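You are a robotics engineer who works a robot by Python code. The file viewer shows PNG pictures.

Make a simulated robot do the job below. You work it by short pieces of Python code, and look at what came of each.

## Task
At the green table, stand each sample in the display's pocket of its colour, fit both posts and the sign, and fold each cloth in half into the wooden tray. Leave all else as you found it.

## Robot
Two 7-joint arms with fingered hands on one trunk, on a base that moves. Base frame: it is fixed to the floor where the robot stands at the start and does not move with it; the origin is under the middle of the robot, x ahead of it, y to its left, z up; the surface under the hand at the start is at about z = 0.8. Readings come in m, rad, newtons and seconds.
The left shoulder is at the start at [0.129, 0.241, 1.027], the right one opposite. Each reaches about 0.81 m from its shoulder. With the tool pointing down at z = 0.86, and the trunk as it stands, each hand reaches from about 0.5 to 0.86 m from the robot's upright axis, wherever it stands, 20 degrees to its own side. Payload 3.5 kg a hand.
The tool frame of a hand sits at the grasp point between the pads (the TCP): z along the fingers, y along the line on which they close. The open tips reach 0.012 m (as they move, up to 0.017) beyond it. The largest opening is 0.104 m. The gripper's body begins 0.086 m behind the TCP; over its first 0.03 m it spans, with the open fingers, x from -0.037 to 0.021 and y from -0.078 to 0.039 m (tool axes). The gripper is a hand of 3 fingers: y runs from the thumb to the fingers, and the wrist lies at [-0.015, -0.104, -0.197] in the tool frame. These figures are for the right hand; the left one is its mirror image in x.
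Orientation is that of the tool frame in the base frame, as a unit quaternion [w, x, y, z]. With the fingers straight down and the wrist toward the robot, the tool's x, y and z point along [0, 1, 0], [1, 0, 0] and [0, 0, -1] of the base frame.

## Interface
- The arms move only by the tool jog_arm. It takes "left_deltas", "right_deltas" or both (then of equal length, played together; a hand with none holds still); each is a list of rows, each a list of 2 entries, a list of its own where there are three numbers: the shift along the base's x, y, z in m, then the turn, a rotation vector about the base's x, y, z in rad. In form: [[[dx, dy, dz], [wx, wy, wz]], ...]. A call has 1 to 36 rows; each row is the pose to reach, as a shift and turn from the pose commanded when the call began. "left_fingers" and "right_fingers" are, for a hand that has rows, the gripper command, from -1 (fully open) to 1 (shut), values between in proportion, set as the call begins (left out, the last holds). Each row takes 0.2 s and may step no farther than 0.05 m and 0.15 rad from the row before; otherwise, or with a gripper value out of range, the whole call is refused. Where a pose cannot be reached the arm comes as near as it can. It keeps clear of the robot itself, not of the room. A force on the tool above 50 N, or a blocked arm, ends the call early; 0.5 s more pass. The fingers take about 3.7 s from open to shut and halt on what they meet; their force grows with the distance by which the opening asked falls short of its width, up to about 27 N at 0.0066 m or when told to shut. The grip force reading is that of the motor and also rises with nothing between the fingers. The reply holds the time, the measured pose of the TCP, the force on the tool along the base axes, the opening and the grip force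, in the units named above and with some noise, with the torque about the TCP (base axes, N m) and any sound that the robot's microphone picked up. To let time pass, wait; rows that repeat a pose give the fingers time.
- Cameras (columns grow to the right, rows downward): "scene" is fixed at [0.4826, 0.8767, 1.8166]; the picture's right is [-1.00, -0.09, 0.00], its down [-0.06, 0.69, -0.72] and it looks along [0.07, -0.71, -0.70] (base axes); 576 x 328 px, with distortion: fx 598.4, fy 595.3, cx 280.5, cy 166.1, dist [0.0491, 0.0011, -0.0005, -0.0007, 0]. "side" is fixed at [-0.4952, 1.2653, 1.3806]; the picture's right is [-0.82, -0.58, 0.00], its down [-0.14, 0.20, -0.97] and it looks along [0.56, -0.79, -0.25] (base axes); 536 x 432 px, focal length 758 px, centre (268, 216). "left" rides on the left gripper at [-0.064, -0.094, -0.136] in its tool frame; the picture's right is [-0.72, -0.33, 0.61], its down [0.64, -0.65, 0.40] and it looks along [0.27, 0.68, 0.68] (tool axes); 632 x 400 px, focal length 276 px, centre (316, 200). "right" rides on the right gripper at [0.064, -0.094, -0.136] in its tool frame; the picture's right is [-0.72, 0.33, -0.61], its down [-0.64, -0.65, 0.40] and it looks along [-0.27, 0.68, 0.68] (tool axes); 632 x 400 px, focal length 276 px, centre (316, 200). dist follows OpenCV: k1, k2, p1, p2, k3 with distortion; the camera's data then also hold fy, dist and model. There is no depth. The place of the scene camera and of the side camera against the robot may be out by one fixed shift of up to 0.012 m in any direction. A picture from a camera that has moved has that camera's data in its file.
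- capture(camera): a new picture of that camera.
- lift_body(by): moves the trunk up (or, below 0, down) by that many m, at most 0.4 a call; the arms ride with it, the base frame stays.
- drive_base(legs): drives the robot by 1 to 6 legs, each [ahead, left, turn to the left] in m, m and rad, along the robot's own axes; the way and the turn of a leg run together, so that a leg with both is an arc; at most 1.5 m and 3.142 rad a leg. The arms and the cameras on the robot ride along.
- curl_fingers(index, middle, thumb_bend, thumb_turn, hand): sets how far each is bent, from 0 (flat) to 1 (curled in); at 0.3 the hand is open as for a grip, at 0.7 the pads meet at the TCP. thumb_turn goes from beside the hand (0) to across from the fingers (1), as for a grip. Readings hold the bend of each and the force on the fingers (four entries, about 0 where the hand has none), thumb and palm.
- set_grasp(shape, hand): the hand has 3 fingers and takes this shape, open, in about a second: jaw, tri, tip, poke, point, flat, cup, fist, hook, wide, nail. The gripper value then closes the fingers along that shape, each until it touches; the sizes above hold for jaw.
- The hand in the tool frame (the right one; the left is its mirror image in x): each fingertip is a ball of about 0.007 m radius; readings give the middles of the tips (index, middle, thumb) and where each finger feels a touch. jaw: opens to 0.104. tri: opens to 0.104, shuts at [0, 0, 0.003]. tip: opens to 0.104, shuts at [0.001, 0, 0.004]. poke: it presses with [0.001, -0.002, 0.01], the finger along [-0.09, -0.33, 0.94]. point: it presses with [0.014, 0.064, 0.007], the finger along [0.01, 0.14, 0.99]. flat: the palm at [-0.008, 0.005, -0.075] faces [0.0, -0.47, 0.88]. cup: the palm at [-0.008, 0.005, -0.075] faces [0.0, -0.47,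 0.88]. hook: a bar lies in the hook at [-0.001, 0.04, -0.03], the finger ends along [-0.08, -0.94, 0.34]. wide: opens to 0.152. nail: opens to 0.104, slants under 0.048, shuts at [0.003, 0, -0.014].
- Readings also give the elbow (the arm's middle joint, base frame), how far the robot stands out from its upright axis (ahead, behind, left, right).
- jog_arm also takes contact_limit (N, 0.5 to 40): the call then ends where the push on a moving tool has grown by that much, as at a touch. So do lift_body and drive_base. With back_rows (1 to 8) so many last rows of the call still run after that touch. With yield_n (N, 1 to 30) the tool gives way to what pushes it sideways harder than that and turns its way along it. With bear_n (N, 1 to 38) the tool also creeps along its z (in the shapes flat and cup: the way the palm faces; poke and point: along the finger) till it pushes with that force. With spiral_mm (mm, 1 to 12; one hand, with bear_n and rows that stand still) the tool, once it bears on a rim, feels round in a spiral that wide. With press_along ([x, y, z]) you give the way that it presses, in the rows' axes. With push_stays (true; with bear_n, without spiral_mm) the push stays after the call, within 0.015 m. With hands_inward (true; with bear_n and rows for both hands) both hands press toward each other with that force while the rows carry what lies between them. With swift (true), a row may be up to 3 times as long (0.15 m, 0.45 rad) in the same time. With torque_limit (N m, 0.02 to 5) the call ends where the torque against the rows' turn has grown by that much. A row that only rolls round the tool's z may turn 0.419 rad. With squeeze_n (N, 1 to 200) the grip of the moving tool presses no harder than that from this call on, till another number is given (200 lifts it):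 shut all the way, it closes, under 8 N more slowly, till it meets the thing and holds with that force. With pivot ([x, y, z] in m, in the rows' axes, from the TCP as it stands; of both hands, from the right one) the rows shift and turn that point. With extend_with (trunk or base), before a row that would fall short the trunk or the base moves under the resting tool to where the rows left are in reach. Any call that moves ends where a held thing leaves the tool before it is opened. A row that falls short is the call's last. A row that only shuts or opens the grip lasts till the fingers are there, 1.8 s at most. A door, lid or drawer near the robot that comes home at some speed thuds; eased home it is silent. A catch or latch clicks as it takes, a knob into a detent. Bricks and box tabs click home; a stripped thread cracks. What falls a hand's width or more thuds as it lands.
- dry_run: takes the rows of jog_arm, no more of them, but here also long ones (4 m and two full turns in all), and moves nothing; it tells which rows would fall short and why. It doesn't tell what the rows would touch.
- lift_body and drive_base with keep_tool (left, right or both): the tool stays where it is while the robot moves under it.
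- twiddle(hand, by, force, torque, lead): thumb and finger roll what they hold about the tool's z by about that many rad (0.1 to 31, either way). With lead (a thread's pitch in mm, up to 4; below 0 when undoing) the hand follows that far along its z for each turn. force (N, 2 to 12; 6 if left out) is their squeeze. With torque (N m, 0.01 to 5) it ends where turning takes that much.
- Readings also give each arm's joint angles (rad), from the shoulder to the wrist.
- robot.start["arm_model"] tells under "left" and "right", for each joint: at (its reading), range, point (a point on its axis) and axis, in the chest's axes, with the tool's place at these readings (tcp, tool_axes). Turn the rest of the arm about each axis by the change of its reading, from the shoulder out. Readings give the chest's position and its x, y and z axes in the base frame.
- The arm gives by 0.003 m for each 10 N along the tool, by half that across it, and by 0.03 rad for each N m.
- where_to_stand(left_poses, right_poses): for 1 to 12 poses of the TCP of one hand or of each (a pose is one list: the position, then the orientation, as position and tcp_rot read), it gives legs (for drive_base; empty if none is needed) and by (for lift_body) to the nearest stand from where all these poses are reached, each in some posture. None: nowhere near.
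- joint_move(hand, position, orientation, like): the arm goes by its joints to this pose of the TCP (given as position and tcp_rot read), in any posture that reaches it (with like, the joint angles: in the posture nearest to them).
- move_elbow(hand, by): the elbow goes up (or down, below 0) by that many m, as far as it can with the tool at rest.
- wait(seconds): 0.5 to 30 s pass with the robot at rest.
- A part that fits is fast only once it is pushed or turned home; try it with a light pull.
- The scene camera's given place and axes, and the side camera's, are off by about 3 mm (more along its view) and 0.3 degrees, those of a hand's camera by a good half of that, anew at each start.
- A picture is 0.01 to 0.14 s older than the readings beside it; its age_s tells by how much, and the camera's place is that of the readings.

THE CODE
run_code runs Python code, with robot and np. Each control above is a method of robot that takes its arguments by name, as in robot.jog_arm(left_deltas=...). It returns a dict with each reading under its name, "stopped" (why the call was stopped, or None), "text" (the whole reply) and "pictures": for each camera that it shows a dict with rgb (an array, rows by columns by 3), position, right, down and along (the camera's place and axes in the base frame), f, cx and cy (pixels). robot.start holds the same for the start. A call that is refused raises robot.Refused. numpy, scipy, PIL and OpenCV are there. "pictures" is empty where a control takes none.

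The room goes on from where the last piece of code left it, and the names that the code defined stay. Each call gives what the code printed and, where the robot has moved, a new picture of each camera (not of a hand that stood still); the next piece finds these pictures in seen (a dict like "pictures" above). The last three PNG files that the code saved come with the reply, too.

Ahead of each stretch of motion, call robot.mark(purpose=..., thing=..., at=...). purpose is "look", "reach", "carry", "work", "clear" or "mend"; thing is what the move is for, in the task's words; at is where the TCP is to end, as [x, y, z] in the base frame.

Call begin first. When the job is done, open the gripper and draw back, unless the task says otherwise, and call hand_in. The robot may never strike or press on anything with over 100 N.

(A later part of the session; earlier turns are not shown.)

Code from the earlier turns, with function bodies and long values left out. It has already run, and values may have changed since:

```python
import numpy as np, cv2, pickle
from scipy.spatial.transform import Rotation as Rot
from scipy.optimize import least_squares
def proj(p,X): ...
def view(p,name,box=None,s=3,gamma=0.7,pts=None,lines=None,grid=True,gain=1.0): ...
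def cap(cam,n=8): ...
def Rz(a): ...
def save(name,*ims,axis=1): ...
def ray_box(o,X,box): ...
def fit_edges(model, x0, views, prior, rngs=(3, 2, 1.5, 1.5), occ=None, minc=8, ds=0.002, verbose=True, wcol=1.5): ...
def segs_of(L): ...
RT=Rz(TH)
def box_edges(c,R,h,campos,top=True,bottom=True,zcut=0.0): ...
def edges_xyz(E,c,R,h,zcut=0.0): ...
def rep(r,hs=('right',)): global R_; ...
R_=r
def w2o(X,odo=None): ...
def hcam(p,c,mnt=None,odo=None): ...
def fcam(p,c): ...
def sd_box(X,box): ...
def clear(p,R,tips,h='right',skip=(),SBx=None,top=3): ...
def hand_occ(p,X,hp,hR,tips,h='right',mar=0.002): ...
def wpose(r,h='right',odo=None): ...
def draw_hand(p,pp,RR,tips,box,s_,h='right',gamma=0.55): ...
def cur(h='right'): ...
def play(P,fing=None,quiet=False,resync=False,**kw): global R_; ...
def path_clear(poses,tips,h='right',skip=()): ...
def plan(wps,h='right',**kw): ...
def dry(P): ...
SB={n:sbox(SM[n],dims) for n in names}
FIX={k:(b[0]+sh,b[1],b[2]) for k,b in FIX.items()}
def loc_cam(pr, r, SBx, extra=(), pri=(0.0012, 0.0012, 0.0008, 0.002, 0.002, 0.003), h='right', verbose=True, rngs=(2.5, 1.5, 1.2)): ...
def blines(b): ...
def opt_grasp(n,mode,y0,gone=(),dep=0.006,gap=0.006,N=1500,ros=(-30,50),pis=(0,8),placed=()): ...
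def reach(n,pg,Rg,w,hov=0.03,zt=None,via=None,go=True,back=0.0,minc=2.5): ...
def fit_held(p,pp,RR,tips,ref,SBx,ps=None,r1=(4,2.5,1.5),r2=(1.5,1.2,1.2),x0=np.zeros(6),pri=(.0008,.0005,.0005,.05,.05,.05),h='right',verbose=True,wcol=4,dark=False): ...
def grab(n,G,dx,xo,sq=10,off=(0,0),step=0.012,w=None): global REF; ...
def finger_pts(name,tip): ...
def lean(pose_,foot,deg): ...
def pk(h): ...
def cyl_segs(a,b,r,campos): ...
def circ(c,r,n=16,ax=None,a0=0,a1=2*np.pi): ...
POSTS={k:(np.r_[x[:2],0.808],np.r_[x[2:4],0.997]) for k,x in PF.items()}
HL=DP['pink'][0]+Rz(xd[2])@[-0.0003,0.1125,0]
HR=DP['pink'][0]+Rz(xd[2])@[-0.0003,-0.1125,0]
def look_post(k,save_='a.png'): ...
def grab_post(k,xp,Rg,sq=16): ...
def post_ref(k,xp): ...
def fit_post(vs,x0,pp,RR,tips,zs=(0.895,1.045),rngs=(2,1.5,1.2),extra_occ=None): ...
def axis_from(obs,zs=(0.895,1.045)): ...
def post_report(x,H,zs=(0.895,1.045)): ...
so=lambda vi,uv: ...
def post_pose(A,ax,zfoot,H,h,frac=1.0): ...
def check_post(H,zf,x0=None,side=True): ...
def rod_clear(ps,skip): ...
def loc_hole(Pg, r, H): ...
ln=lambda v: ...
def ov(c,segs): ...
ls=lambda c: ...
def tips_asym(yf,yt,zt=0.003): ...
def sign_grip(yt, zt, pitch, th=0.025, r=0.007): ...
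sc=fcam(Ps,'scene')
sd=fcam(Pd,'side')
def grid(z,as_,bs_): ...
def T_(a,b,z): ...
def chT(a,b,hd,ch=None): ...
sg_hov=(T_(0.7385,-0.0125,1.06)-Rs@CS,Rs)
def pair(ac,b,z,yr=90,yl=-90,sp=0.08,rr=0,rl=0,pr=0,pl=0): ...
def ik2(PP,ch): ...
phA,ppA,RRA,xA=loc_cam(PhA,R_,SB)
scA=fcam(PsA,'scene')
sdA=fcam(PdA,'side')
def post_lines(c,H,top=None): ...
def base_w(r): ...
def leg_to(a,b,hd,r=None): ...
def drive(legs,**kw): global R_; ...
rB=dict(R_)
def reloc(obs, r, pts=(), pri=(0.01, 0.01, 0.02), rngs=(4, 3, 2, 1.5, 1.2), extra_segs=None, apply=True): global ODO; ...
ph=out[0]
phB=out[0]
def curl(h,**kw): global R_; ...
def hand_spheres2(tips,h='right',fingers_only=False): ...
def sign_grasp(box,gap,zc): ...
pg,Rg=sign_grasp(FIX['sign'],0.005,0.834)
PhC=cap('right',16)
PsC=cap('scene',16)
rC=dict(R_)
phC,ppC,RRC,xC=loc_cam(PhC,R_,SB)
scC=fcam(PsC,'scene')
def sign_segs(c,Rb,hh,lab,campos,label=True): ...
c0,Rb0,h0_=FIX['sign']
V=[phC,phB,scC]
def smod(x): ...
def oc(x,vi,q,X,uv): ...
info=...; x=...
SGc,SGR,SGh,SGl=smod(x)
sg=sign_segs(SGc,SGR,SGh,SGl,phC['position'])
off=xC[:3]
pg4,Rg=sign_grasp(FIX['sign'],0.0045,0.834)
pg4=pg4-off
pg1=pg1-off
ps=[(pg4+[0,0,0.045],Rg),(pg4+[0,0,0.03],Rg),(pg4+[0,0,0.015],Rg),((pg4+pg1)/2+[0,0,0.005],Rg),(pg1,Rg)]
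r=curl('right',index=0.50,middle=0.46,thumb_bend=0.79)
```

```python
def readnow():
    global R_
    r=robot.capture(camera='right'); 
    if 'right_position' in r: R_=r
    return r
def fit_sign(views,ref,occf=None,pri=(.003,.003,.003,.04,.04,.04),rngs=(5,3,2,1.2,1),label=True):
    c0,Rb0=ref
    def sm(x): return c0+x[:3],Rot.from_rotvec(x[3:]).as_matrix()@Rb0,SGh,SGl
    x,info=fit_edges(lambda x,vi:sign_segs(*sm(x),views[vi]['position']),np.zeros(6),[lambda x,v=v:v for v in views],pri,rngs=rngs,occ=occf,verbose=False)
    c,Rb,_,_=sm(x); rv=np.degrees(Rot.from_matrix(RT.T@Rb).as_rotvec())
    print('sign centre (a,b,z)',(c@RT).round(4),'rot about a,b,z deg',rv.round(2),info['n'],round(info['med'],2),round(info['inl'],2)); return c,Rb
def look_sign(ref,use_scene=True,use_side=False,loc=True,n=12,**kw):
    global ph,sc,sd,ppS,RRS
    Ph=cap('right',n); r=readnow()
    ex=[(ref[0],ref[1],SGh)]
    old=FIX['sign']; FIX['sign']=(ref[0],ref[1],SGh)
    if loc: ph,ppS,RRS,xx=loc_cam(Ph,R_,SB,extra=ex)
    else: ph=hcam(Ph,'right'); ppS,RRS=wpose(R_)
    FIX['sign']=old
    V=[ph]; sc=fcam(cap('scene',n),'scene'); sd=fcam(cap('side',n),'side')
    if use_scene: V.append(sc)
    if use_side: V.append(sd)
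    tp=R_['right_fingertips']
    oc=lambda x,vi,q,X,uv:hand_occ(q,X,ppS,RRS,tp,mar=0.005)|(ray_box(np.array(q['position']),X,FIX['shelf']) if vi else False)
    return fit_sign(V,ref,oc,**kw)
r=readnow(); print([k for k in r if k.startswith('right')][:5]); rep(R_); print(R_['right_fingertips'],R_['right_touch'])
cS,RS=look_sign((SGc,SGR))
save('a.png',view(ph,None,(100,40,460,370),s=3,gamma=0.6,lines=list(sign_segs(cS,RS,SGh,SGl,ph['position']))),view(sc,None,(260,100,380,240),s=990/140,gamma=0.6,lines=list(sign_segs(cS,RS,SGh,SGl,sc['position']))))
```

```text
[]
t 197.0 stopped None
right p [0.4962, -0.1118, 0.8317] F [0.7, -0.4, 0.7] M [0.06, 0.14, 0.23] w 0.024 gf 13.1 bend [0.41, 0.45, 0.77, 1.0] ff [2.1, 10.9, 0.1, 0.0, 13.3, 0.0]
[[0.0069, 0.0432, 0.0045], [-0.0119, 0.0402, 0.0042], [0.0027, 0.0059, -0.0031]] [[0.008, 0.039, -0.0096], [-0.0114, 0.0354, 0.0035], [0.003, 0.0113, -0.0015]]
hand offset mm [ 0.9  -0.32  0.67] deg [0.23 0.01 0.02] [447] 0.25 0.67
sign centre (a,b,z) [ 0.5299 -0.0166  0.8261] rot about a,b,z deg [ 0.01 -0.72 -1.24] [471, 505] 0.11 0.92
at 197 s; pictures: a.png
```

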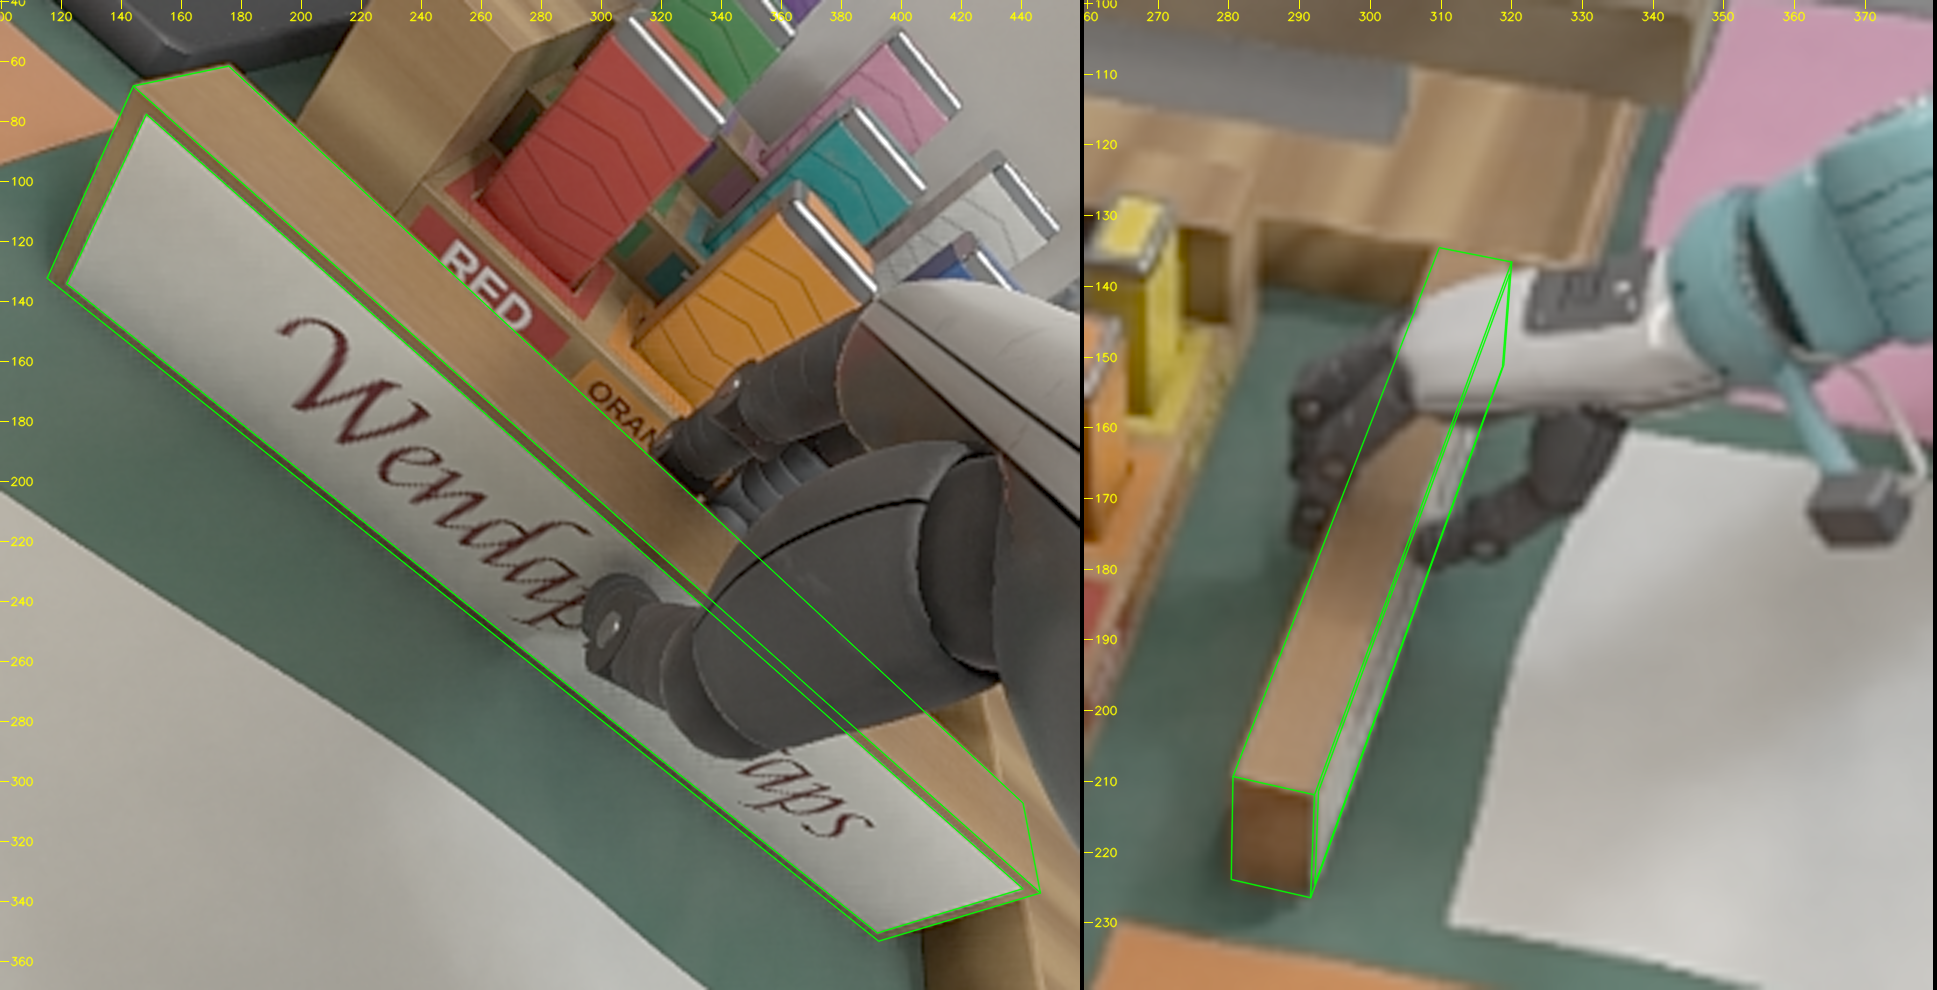

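```python
p0,R0=cur(); pS0,RS0=ppS.copy(),RRS.copy()
REL=(RS0.T@(cS-pS0),RS0.T@RS)
robot.mark(purpose='carry',thing='sign',at=w2o(sg_hov[0]).tolist())
r=play({'right':[(p0+[0,0,z],R0) for z in(0.003,0.01,0.025,0.045,0.06,0.07)]})
print(r['right_fingertips'],r['right_touch'])
def pred_sign():
    p,R=wpose(R_); return p+R@REL[0],R@REL[1]
cS,RS=look_sign(pred_sign(),rngs=(10,7,4,2,1.2,1),pri=(.003,.003,.003,.08,.08,.08))
def show_sign(box=(100,0,500,400),sbox=(170,70,380,240)):
    save('a.png',view(ph,None,box,s=2.5,gamma=0.6,lines=list(sign_segs(cS,RS,SGh,SGl,ph['position']))),view(sc,None,sbox,s=(box[3]-box[1])*2.5/(sbox[3]-sbox[1]),gamma=0.6,lines=list(sign_segs(cS,RS,SGh,SGl,sc['position']))))
show_sign()
```

```text
right err mm [-0.1 -0.2 -0.2] deg [-0.08  0.05  0.23]
t 198.7 stopped None
right p [0.4965, -0.1119, 0.9013] F [0.2, 0.4, -1.6] M [-0.07, 0.07, -0.06] w 0.0219 gf 10.3 bend [0.42, 0.42, 0.81, 1.0] ff [5.9, 3.7, 0.1, 0.0, 9.8, 0.0]
right joints allow a turn about the tool's z of: [1.92, -3.84]
[[0.0056, 0.0425, 0.0049], [-0.0114, 0.0432, 0.0052], [0.0033, 0.0069, -0.0026]] [[0.0056, 0.0404, -0.0095], [-0.0109, 0.0383, 0.005], [0.0027, 0.0119, -0.0015]]
hand offset mm [ 4.05 -1.15  0.84] deg [ 0.46 -0.04  0.15] [266] 0.2 0.74
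sign centre (a,b,z) [ 0.5315 -0.0187  0.8993] rot about a,b,z deg [-0.21 -7.1  -1.19] [382, 445] 0.37 0.59
at 199 s; pictures: scene, right, side
```

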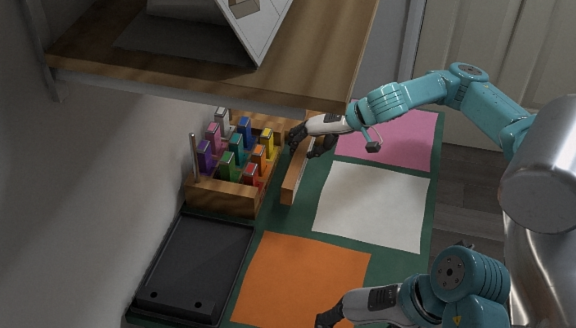

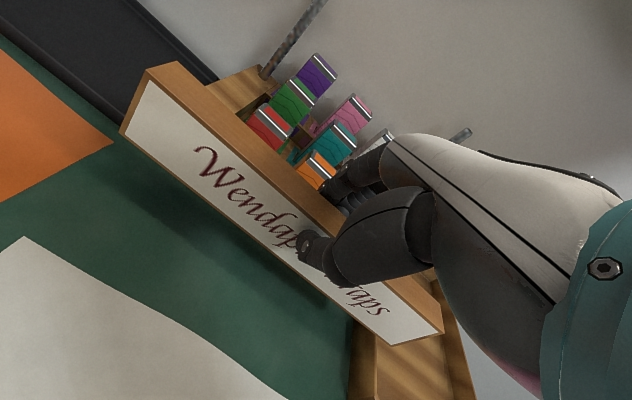

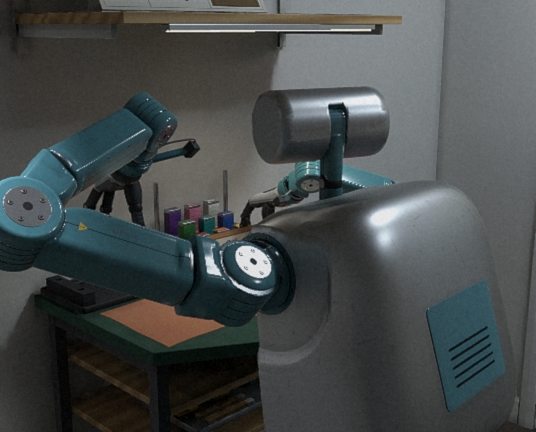

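```python
cS,RS=look_sign(pred_sign(),loc=False,rngs=(8,6,4,3,2,1.2,1),pri=(.003,.003,.003,.08,.08,.08))
show_sign()
```

```text
sign centre (a,b,z) [ 0.5317 -0.0166  0.8957] rot about a,b,z deg [-0.17 -7.91 -0.91] [363, 423] 0.42 0.56
at 199 s; pictures: none, as the robot has not moved
```

```python
def show_sign(box=(100,30,480,370),sbox=(260,100,380,230)):
    save('a.png',view(ph,None,box,s=3,gamma=0.6,lines=list(sign_segs(cS,RS,SGh,SGl,ph['position']))))
    save('b.png',view(sc,None,sbox,s=7,gamma=0.6),view(sc,None,sbox,s=7,gamma=0.6,lines=list(sign_segs(cS,RS,SGh,SGl,sc['position']))))
show_sign()
```

```text
at 199 s; pictures: a.png, b.png
```

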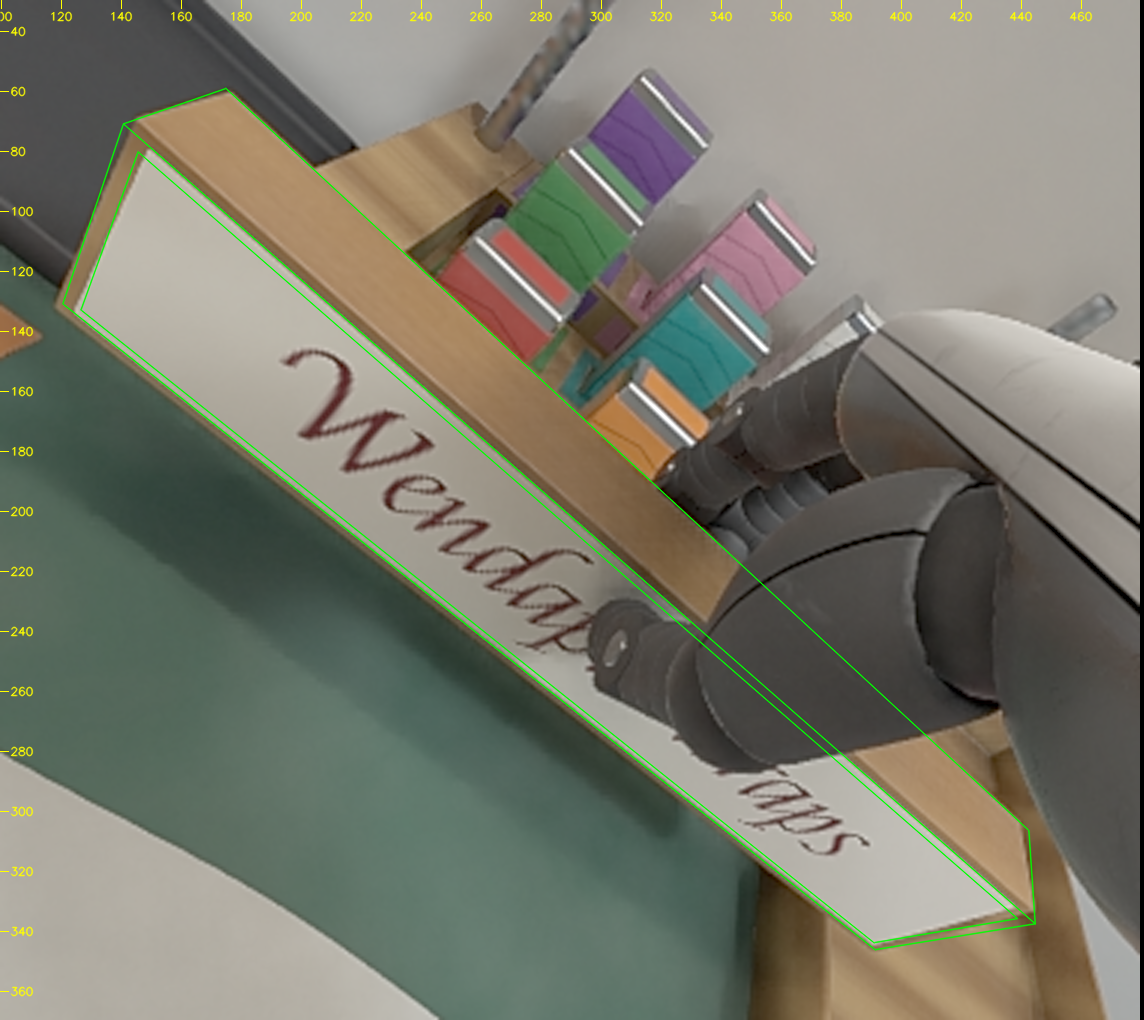

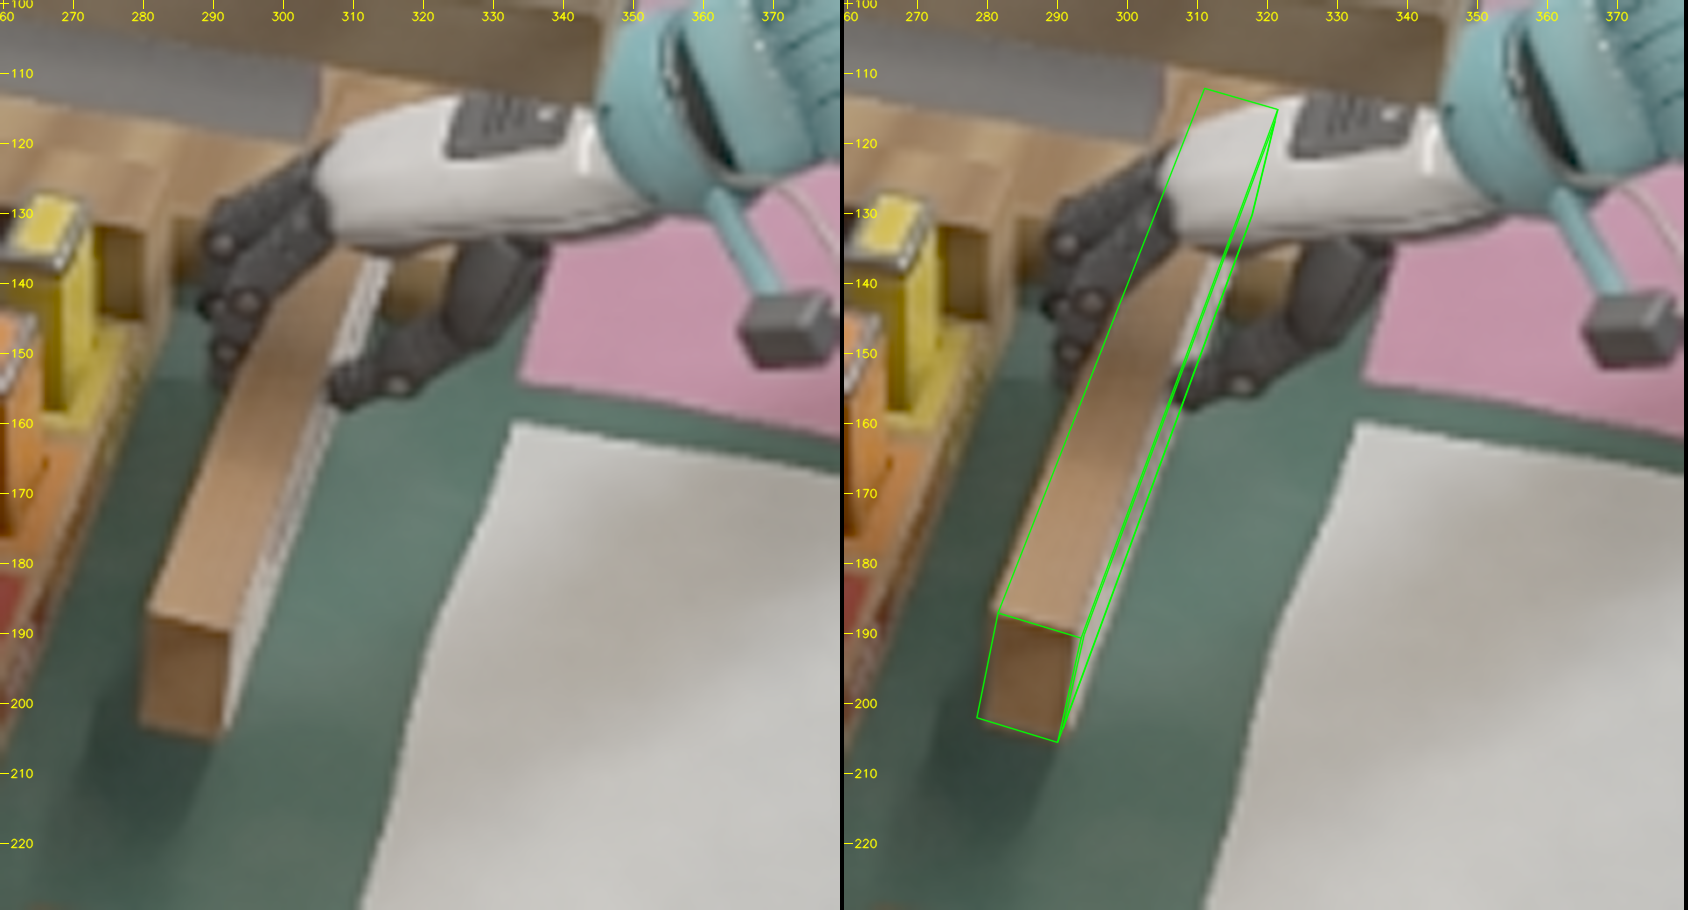

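```python
def label_pts(c,Rb):
    l,t,b=SGl; hh=SGh
    return c+np.array([[-hh[0]-0.0003,s*(hh[1]-l),z] for s,z in((1,hh[2]-t),(1,-hh[2]+b),(-1,-hh[2]+b),(-1,hh[2]-t))])@Rb.T
def sign_from_corners(p,uvs,ref):
    f=lambda x:np.r_[(proj(p,label_pts(ref[0]+x[:3],Rot.from_rotvec(x[3:]).as_matrix()@ref[1]))-np.array(uvs)).ravel(),x[:3]/0.004*0.5,x[3:]/0.1*0.5]
    s=least_squares(f,np.zeros(6),x_scale=[.001]*3+[.01]*3); x=s.x; print('corner res',s.fun[:8].round(1),(x*1000).round(1))
    return ref[0]+x[:3],Rot.from_rotvec(x[3:]).as_matrix()@ref[1]
ref=sign_from_corners(ph,[(149,79.5),(124.5,133.5),(391.5,343.5),(438,332)],pred_sign())
cS,RS=look_sign(ref,loc=False,rngs=(1.8,1.5,1.2,1))
show_sign()
pp_,RR_=wpose(R_); print('rel',RR_.T@(cS-pp_),REL[0])
```

```text
corner res [-0.1 -0.3  0.1  0.4 -0.6 -0.   0.5 -0. ] [  2.5  -1.4   0.4   0.2 -57.5  24.9]
sign centre (a,b,z) [ 0.5323 -0.0168  0.8947] rot about a,b,z deg [ 0.11 -2.66 -0.52] [457, 497] 0.17 0.88
rel [0.0024 0.0224 0.0119] [0.0027 0.0194 0.0109]
at 199 s; pictures: a.png, b.png
```

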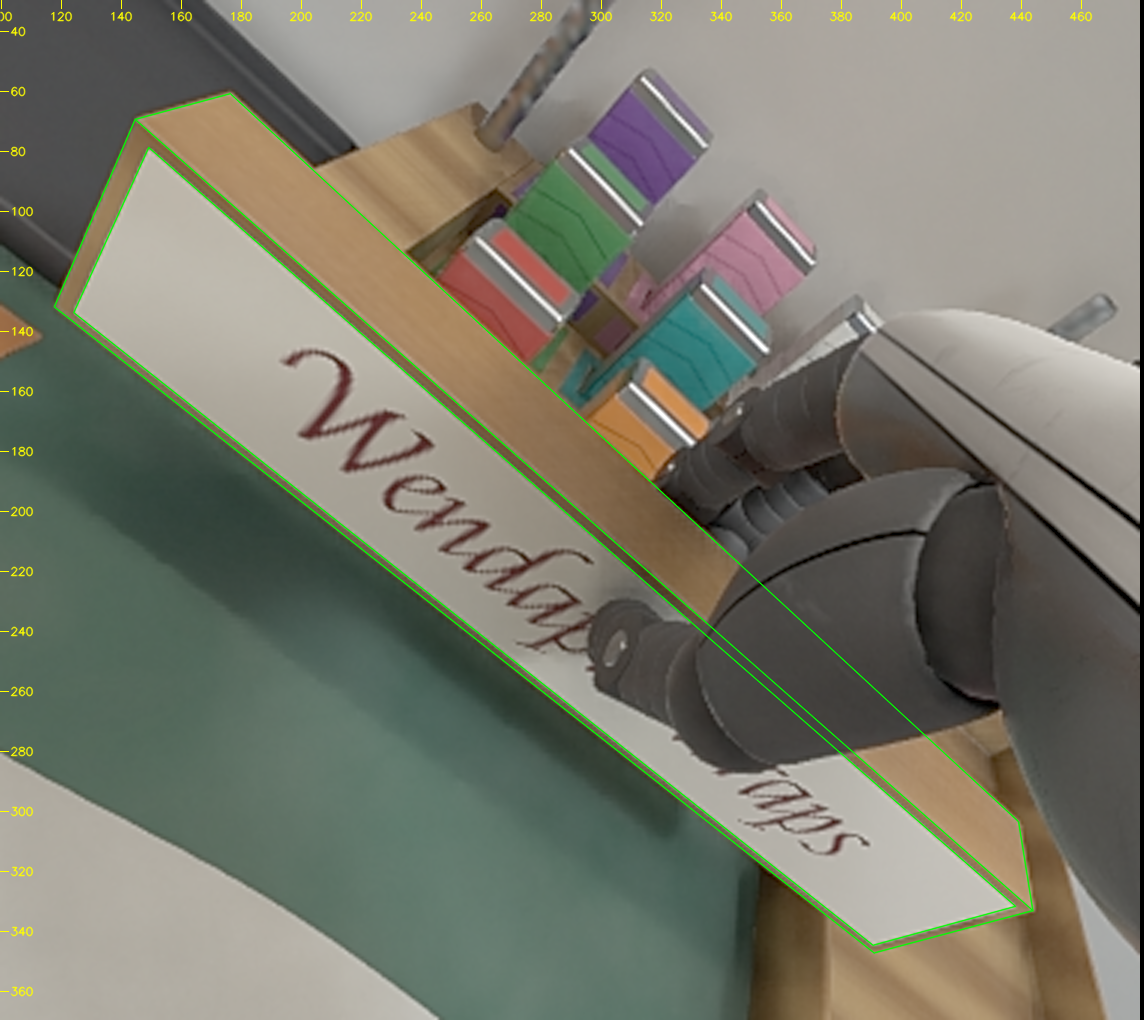

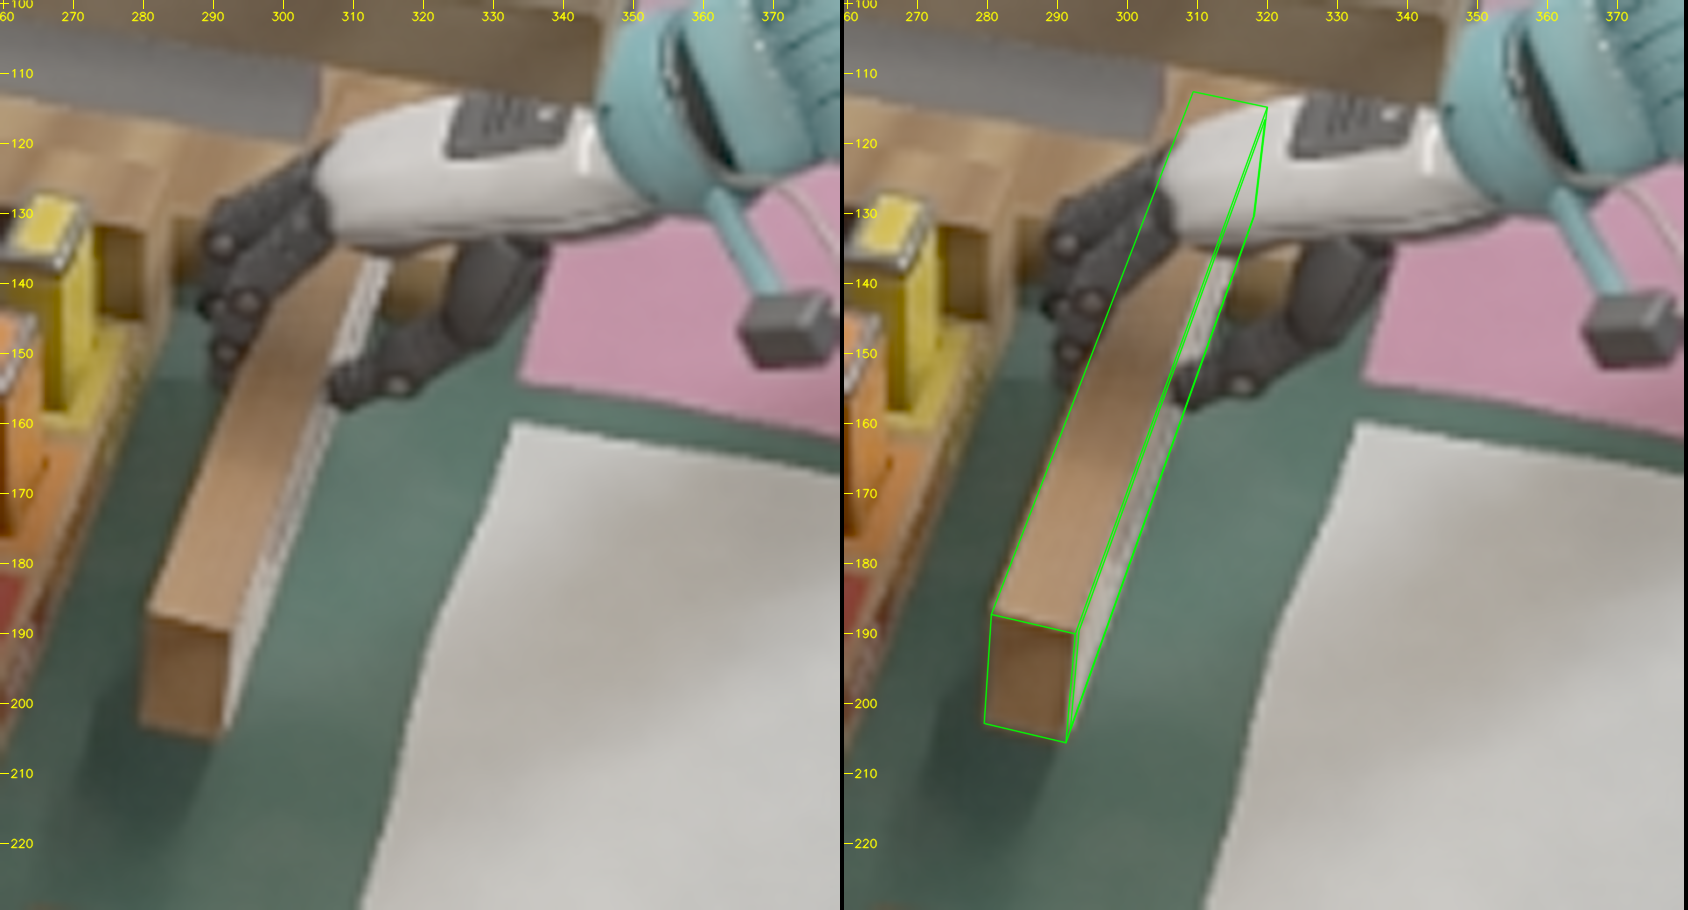

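```python
REL=(RR_.T@(cS-pp_),RR_.T@RS)
PTL=HL+[0,0,0.14]; PTR=HR+[0,0,0.14]
def sign_target(h,da=0,db=0,lean=0,L=None,Rr=None):
    L=PTL if L is None else L; Rr=PTR if Rr is None else Rr
    e=(L-Rr)*[1,1,0]; e/=np.linalg.norm(e); Rb=np.array([np.cross(e,[0,0,1.]),e,[0,0,1.]]).T
    Rb=Rot.from_rotvec(e*np.radians(lean)).as_matrix()@Rb
    return (L+Rr)/2+[0,0,h]+RT@[da,db,0]+Rb[:,2]*SGh[2],Rb
def hand_for(c,Rb): R=Rb@REL[1].T; return c-R@REL[0],R
def sign_clear(p,R):
    c=p+R@REL[0]; Rb=R@REL[1]; b=(c,Rb,SGh); out=[]
    g=np.array([[x,y,z] for x in(-1,1) for y in np.linspace(-1,1,27) for z in(-1,1)])*SGh; X=c+g@Rb.T
    for n,bx in list(FIX.items())+list(SB.items()):
        if n!='sign': out.append((round(sd_box(X,bx).min()*1000,1),n))
    for n,(a,b_) in POSTS.items(): out.append((round((sd_box(np.linspace(a,b_-[0,0,0.006],40),b).min()-0.006)*1000,1),n))
    return min(out)
tp=np.array(R_['right_fingertips'])
pH,RH=hand_for(*sign_target(0.013,da=-0.006)); pF,RF=hand_for(*sign_target(0.0))
p0,R0=cur()
ps=plan([(pH+RT@[-0.13,0,-0.015],RH,0.1),(pH+RT@[-0.03,0,0.006],RH,0.03),(pH,RH)],step=0.03)
print(len(ps),path_clear(ps,tp,skip=('sign',)),min(sign_clear(*P) for P in ps),clear(pF,RF,tp,skip=('sign',)))
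print(dry({'right':ps+[(pF,RF),(pF-[0,0,0.035],RF)]}))
save('a.png',draw_hand(sc,pp_,RR_,tp,(275,100,385,170),12))
```

```text
12 ((11.6, 'wall', 'middle1'), 11) (np.float64(13.0), 'postL') [(5.6, 'wall', 'middle1'), (81.2, 'shelf', 'flange'), (94.1, 'postR', 'middle2')]
every row is in reach
at 199 s; pictures: scene, side, a.png
```

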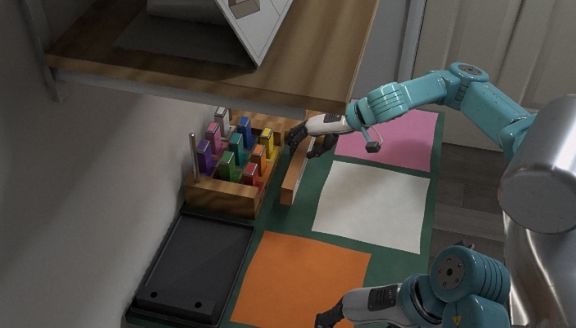

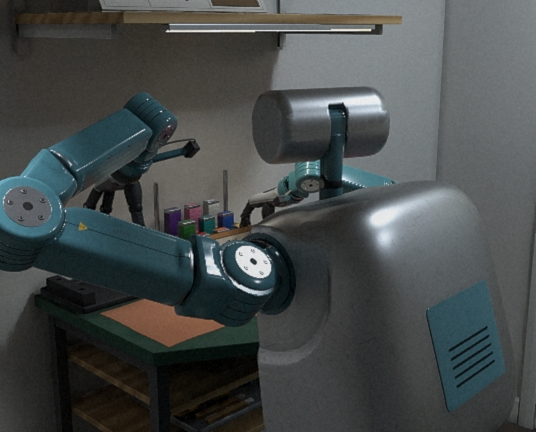

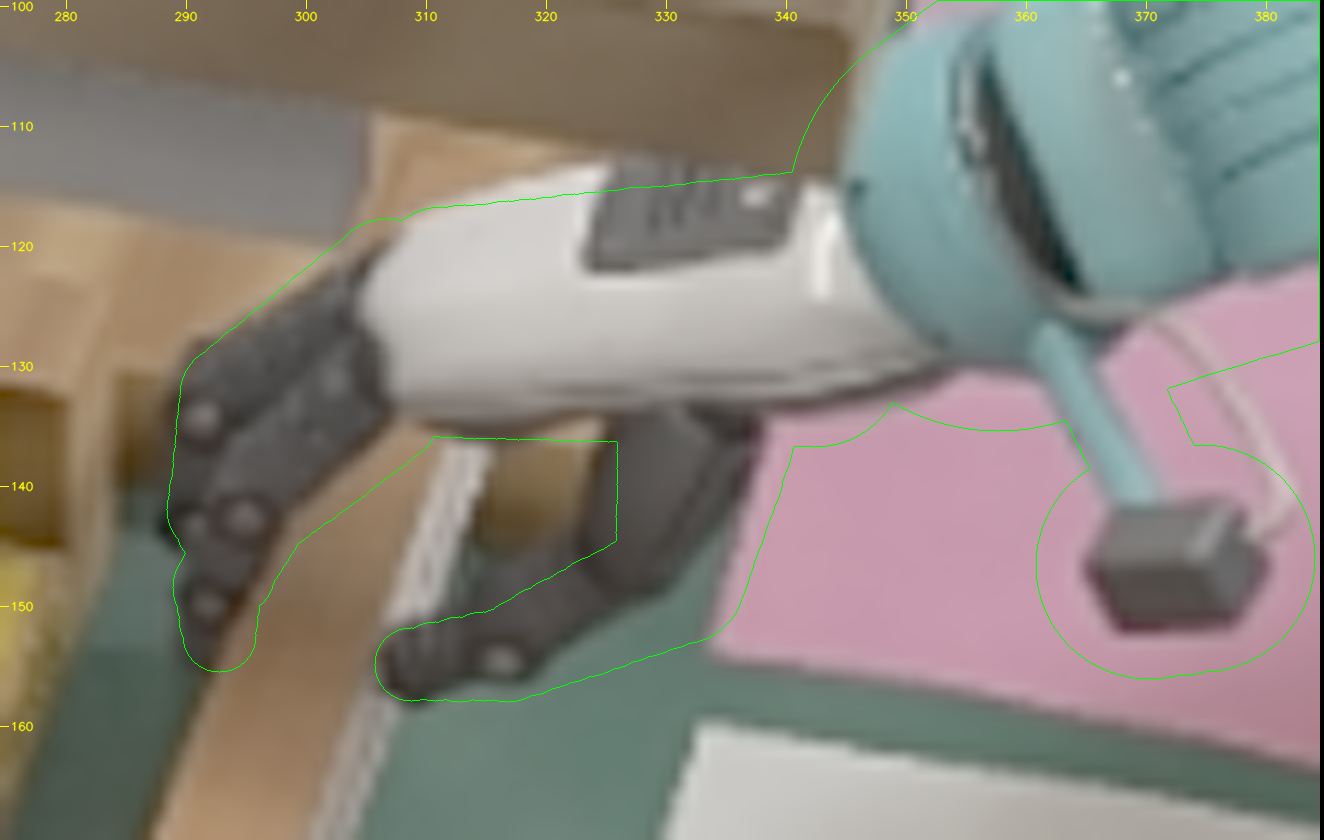

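```python
robot.mark(purpose='carry',thing='sign',at=w2o(pF).tolist())
r=play({'right':ps})
print(r['right_fingertips'],r['right_touch'])
cS,RS=look_sign(pred_sign(),loc=True,use_scene=False,rngs=(1.8,1.5,1.2,1))
L=list(sign_segs(cS,RS,SGh,SGl,ph['position']))+post_lines(ph,HL)+post_lines(ph,HR)
save('a.png',view(ph,None,(40,30,480,400),s=3,gamma=0.6,lines=L))
save('b.png',view(sc,None,(170,90,240,170),s=10,gamma=0.6,lines=list(sign_segs(cS,RS,SGh,SGl,sc['position']))+post_lines(sc,HL)),view(sd,None,(135,130,245,210),s=10,gamma=0.6,lines=list(sign_segs(cS,RS,SGh,SGl,sd['position']))))
```

```text
right err mm [ 0.   0.1 -0.7] deg [-0.13 -0.29 -0.04]
t 201.5 stopped None
right p [0.6955, -0.1433, 1.0595] F [0.3, 0.2, -1.4] M [-0.05, 0.1, 0.0] w 0.0219 gf 9.7 bend [0.42, 0.42, 0.81, 1.0] ff [5.8, 3.7, 0.0, 0.0, 9.6, 0.0]
right joints allow a turn about the tool's z of: [0.873, -0.349]
[[0.0056, 0.0425, 0.0049], [-0.0114, 0.0432, 0.0052], [0.0024, 0.0074, -0.0033]] [[0.0068, 0.0403, -0.0105], [-0.0112, 0.0376, 0.0046], [0.0024, 0.0118, -0.002]]
hand offset mm [ 0.93 -1.15  0.54] deg [0.1  0.03 0.03] [663] 0.26 0.75
sign centre (a,b,z) [ 0.7327 -0.0157  1.0537] rot about a,b,z deg [ 1.07 -4.72  1.15] [418] 0.17 0.86
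at 201 s; pictures: scene, right, side, a.png, b.png
```

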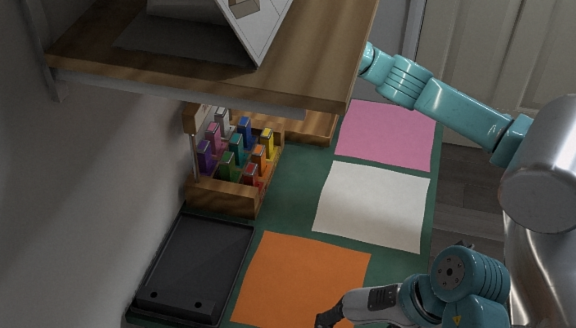

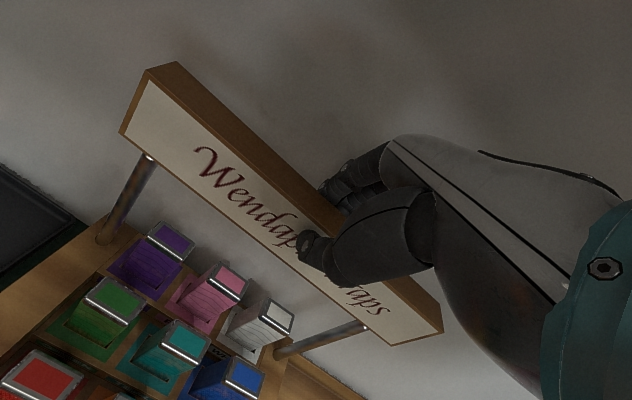

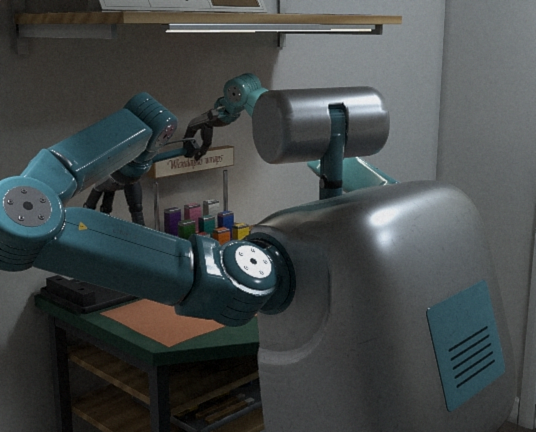

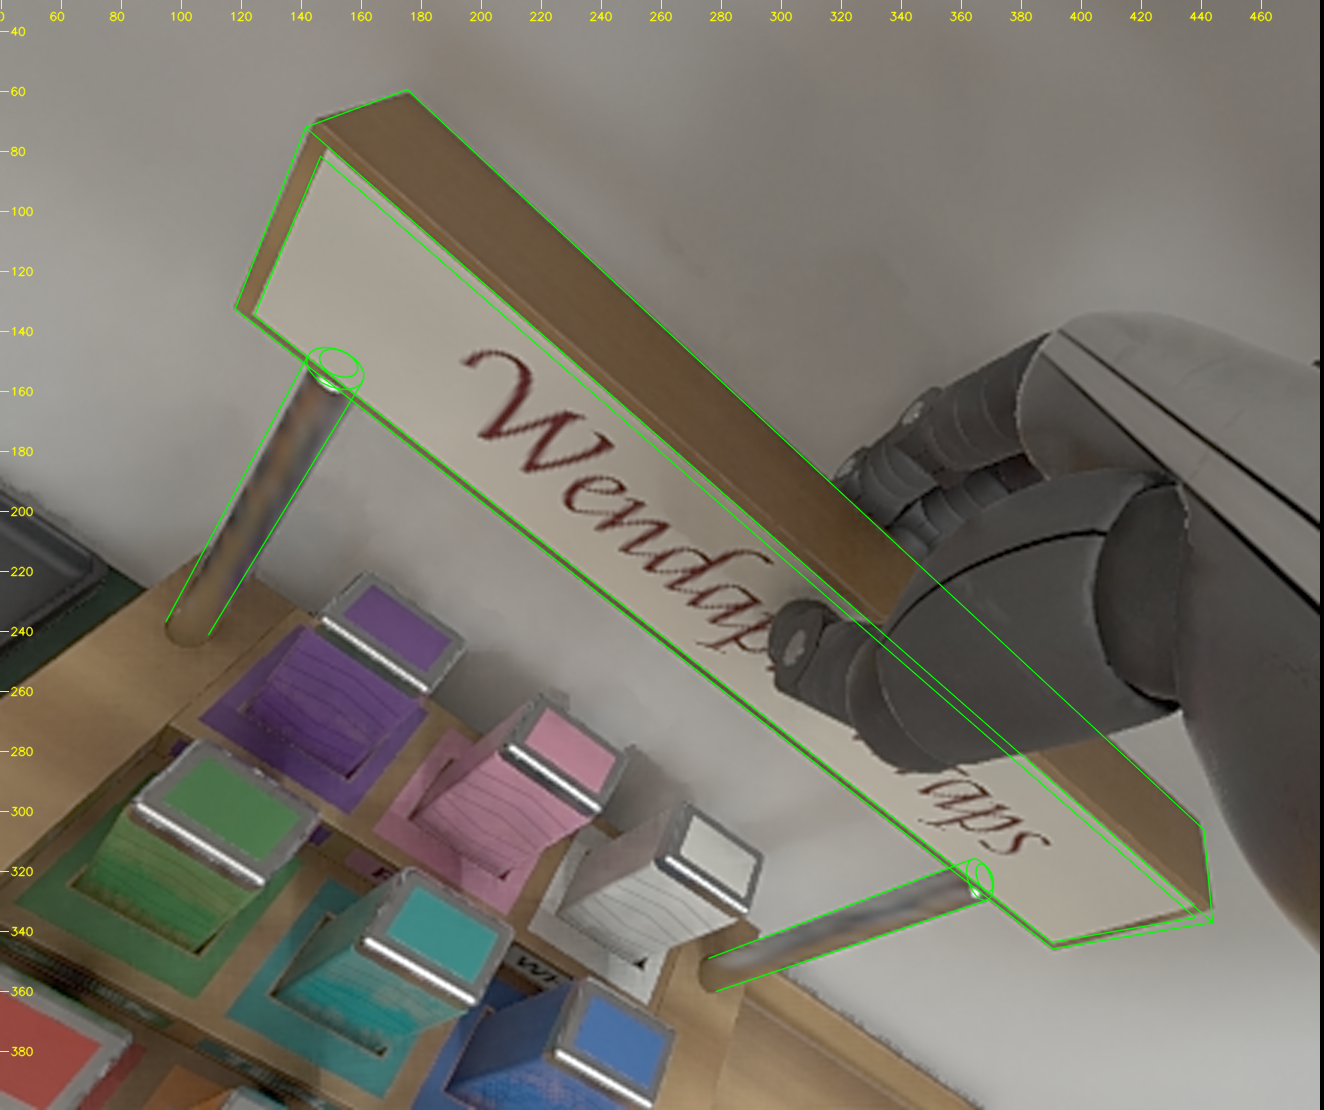

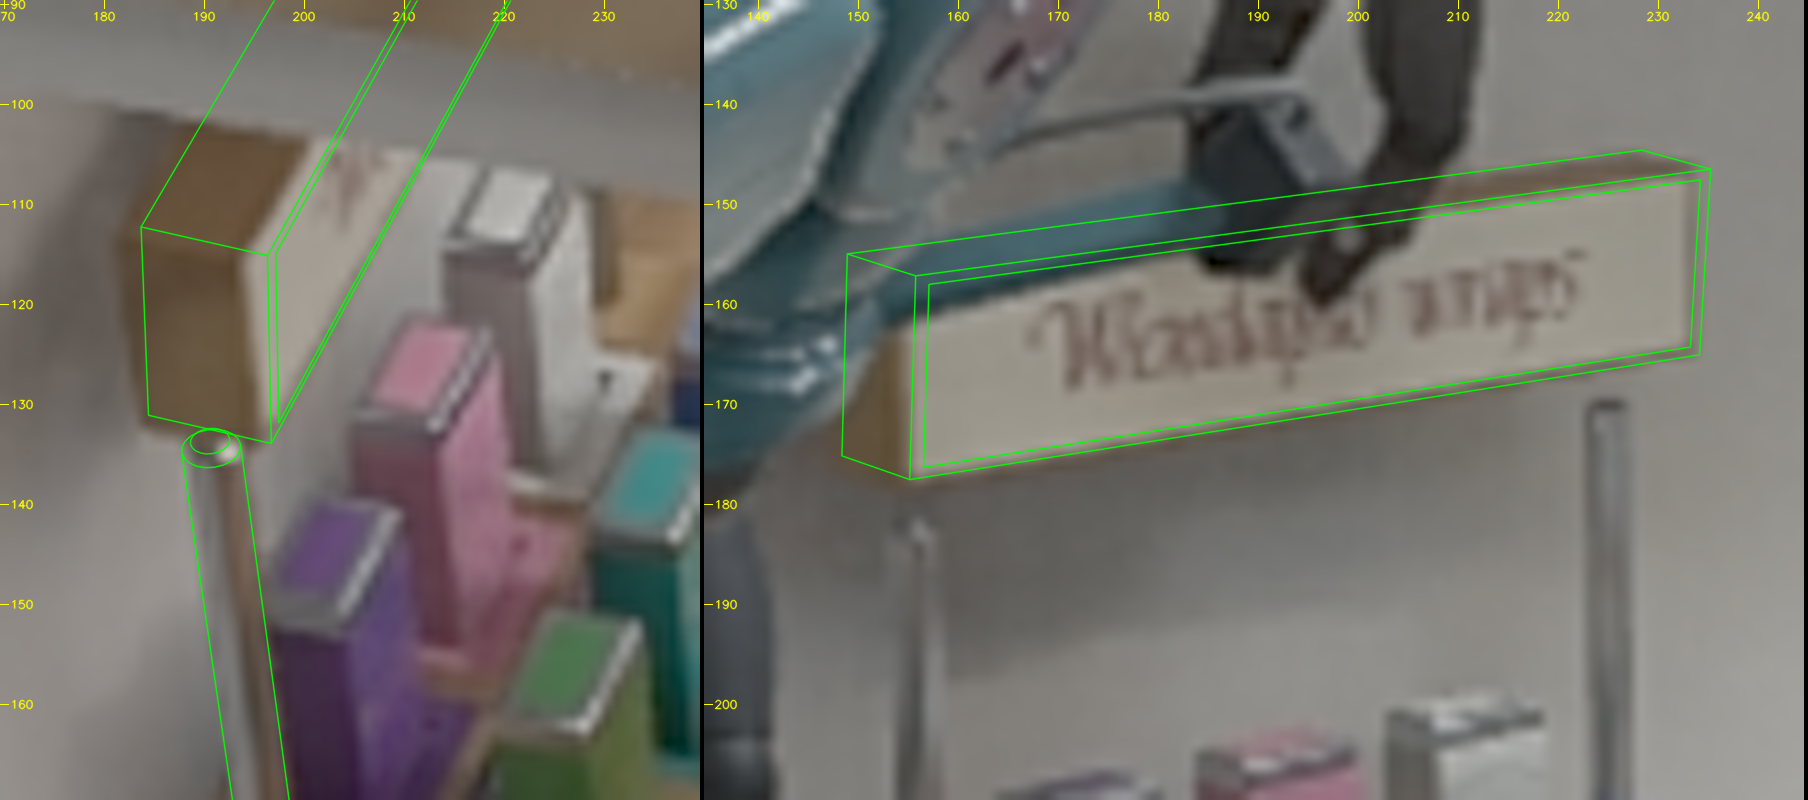

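```python
def sign_segs2(c,Rb,campos,kind):
    hh=SGh; P=lambda x,y,z:c+Rb@(np.array([x,y,z])*hh); Lb=label_pts(c,Rb); lab=[[Lb[i],Lb[(i+1)%4]] for i in range(4)]
    if kind=='right': sg=lab+[[P(1,1,1),P(1,-1,1)],[P(1,1,1),P(-1,1,1)],[P(-1,1,1),P(-1,1,-1)],[P(1,-1,1),P(-1,-1,1)]]
    elif kind=='scene': sg=[lab[0],lab[3],[P(1,1,1),P(1,-1,1)],[P(1,1,1),P(1,1,-1)],[P(1,1,-1),P(1,1,-1)*0.8+P(-1,1,-1)*0.2]]
    else: sg=[lab[0],lab[2],[P(1,1,1),P(1,1,-1)],[P(1,1,-1),P(-1,1,-1)],[P(1,-1,1),P(1,-0.3,1)]]
    return np.array(sg)
def fit_sign2(ref,kinds=('right',),rngs=(1.8,1.5,1.2,1),pri=(.002,.002,.002,.02,.02,.02)):
    V=[{'right':ph,'scene':sc,'side':sd}[k] for k in kinds]; tp=R_['right_fingertips']
    sm=lambda x:(ref[0]+x[:3],Rot.from_rotvec(x[3:]).as_matrix()@ref[1])
    def oc(x,vi,q,X,uv):
        k=hand_occ(q,X,ppS,RRS,tp,mar=0.005)
        if kinds[vi]=='scene': k|=uv[:,1]<105+0.09*(uv[:,0]-190)
        if kinds[vi]=='side': k|=(uv[:,1]<165-0.3*(uv[:,0]-152))&(uv[:,0]<200)
        return k
    x,info=fit_edges(lambda x,vi:sign_segs2(*sm(x),V[vi]['position'],kinds[vi]),np.zeros(6),[lambda x,v=v:v for v in V],pri,rngs=rngs,occ=oc,verbose=False)
    c,Rb=sm(x); rv=np.degrees(Rot.from_matrix(RT.T@Rb).as_rotvec())
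    print(kinds,'centre',(c@RT).round(4),'rot',rv.round(2),info['n'],round(info['med'],2),round(info['inl'],2)); holes(c,Rb); return c,Rb
def holes(c,Rb):
    for s,T in((1,PTL),(-1,PTR)): print('   hole - post top (a,b,z) mm',((c+Rb@[0,s*0.1125,-SGh[2]]-T)@RT*1000).round(2))
ref=(ppS+RRS@REL[0],RRS@REL[1]); holes(*ref)
c1=fit_sign2(ref); cS,RS=fit_sign2(ref,('right','scene','side'))
# post tops from this view, the earlier hand views and the fixed cameras
def fit_top(H,views,x0=np.zeros(2)):
    mod=lambda x,vi:np.array(cyl_segs(H+[0,0,0.05]+RT@[x[0],x[1],0]*0.5,H+[0,0,0.128]+RT@[x[0],x[1],0]*0.93,0.006,np.array(views[vi]['position'])))
    x,info=fit_edges(mod,x0,[lambda x,v=v:v for v in views],(.002,.002),rngs=(1.8,1.5,1.2,1),verbose=False,ds=0.001)
    print('post top offset mm',(x*1000).round(2),info['n'],round(info['med'],2),round(info['inl'],2)); return x
for H in(HL,HR):
    fit_top(H,[ph,phA]); fit_top(H,[ph,phB]); fit_top(H,[ph,phA,phB,sdA]+([scA] if H is HL else []))
L=list(sign_segs(cS,RS,SGh,SGl,ph['position']))+post_lines(ph,HL)+post_lines(ph,HR)
save('a.png',view(ph,None,(105,50,195,190),s=7,gamma=0.6,lines=L),view(ph,None,(330,270,460,370),s=7,gamma=0.6,lines=L))
save('b.png',view(sc,None,(170,90,240,170),s=10,gamma=0.6,lines=list(sign_segs(cS,RS,SGh,SGl,sc['position']))+post_lines(sc,HL)),view(sd,None,(135,130,245,210),s=10,gamma=0.6,lines=list(sign_segs(cS,RS,SGh,SGl,sd['position']))))
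```

```text
hole - post top (a,b,z) mm [-4.74 -0.83 12.99]
   hole - post top (a,b,z) mm [-4.8  -0.83 12.94]
('right',) centre [ 0.7342 -0.0145  1.0529] rot [ 0.38 -0.75  0.58] [306] 0.05 1.0
   hole - post top (a,b,z) mm [-5.85 -1.04 14.17]
   hole - post top (a,b,z) mm [-3.95 -1.02 12.71]
('right', 'scene', 'side') centre [ 0.7345 -0.0141  1.0526] rot [ 0.18 -0.61  0.33] [306, 79, 77] 0.14 0.94
   hole - post top (a,b,z) mm [-5.14 -0.75 13.53]
   hole - post top (a,b,z) mm [-4.22 -0.75 12.83]
post top offset mm [-1.99 -2.07] [156, 156] 0.21 0.73
post top offset mm [-2.08 -1.97] [156, 156] 0.32 0.66
post top offset mm [-1.31 -1.33] [146, 156, 156, 156, 128] 0.29 0.78
post top offset mm [-0.6  0.5] [156, 143] 0.15 0.9
post top offset mm [-1.01  0.98] [156, 116] 0.15 0.88
post top offset mm [-0.65  0.67] [156, 144, 103, 156] 0.22 0.87
at 201 s; pictures: a.png, b.png
```

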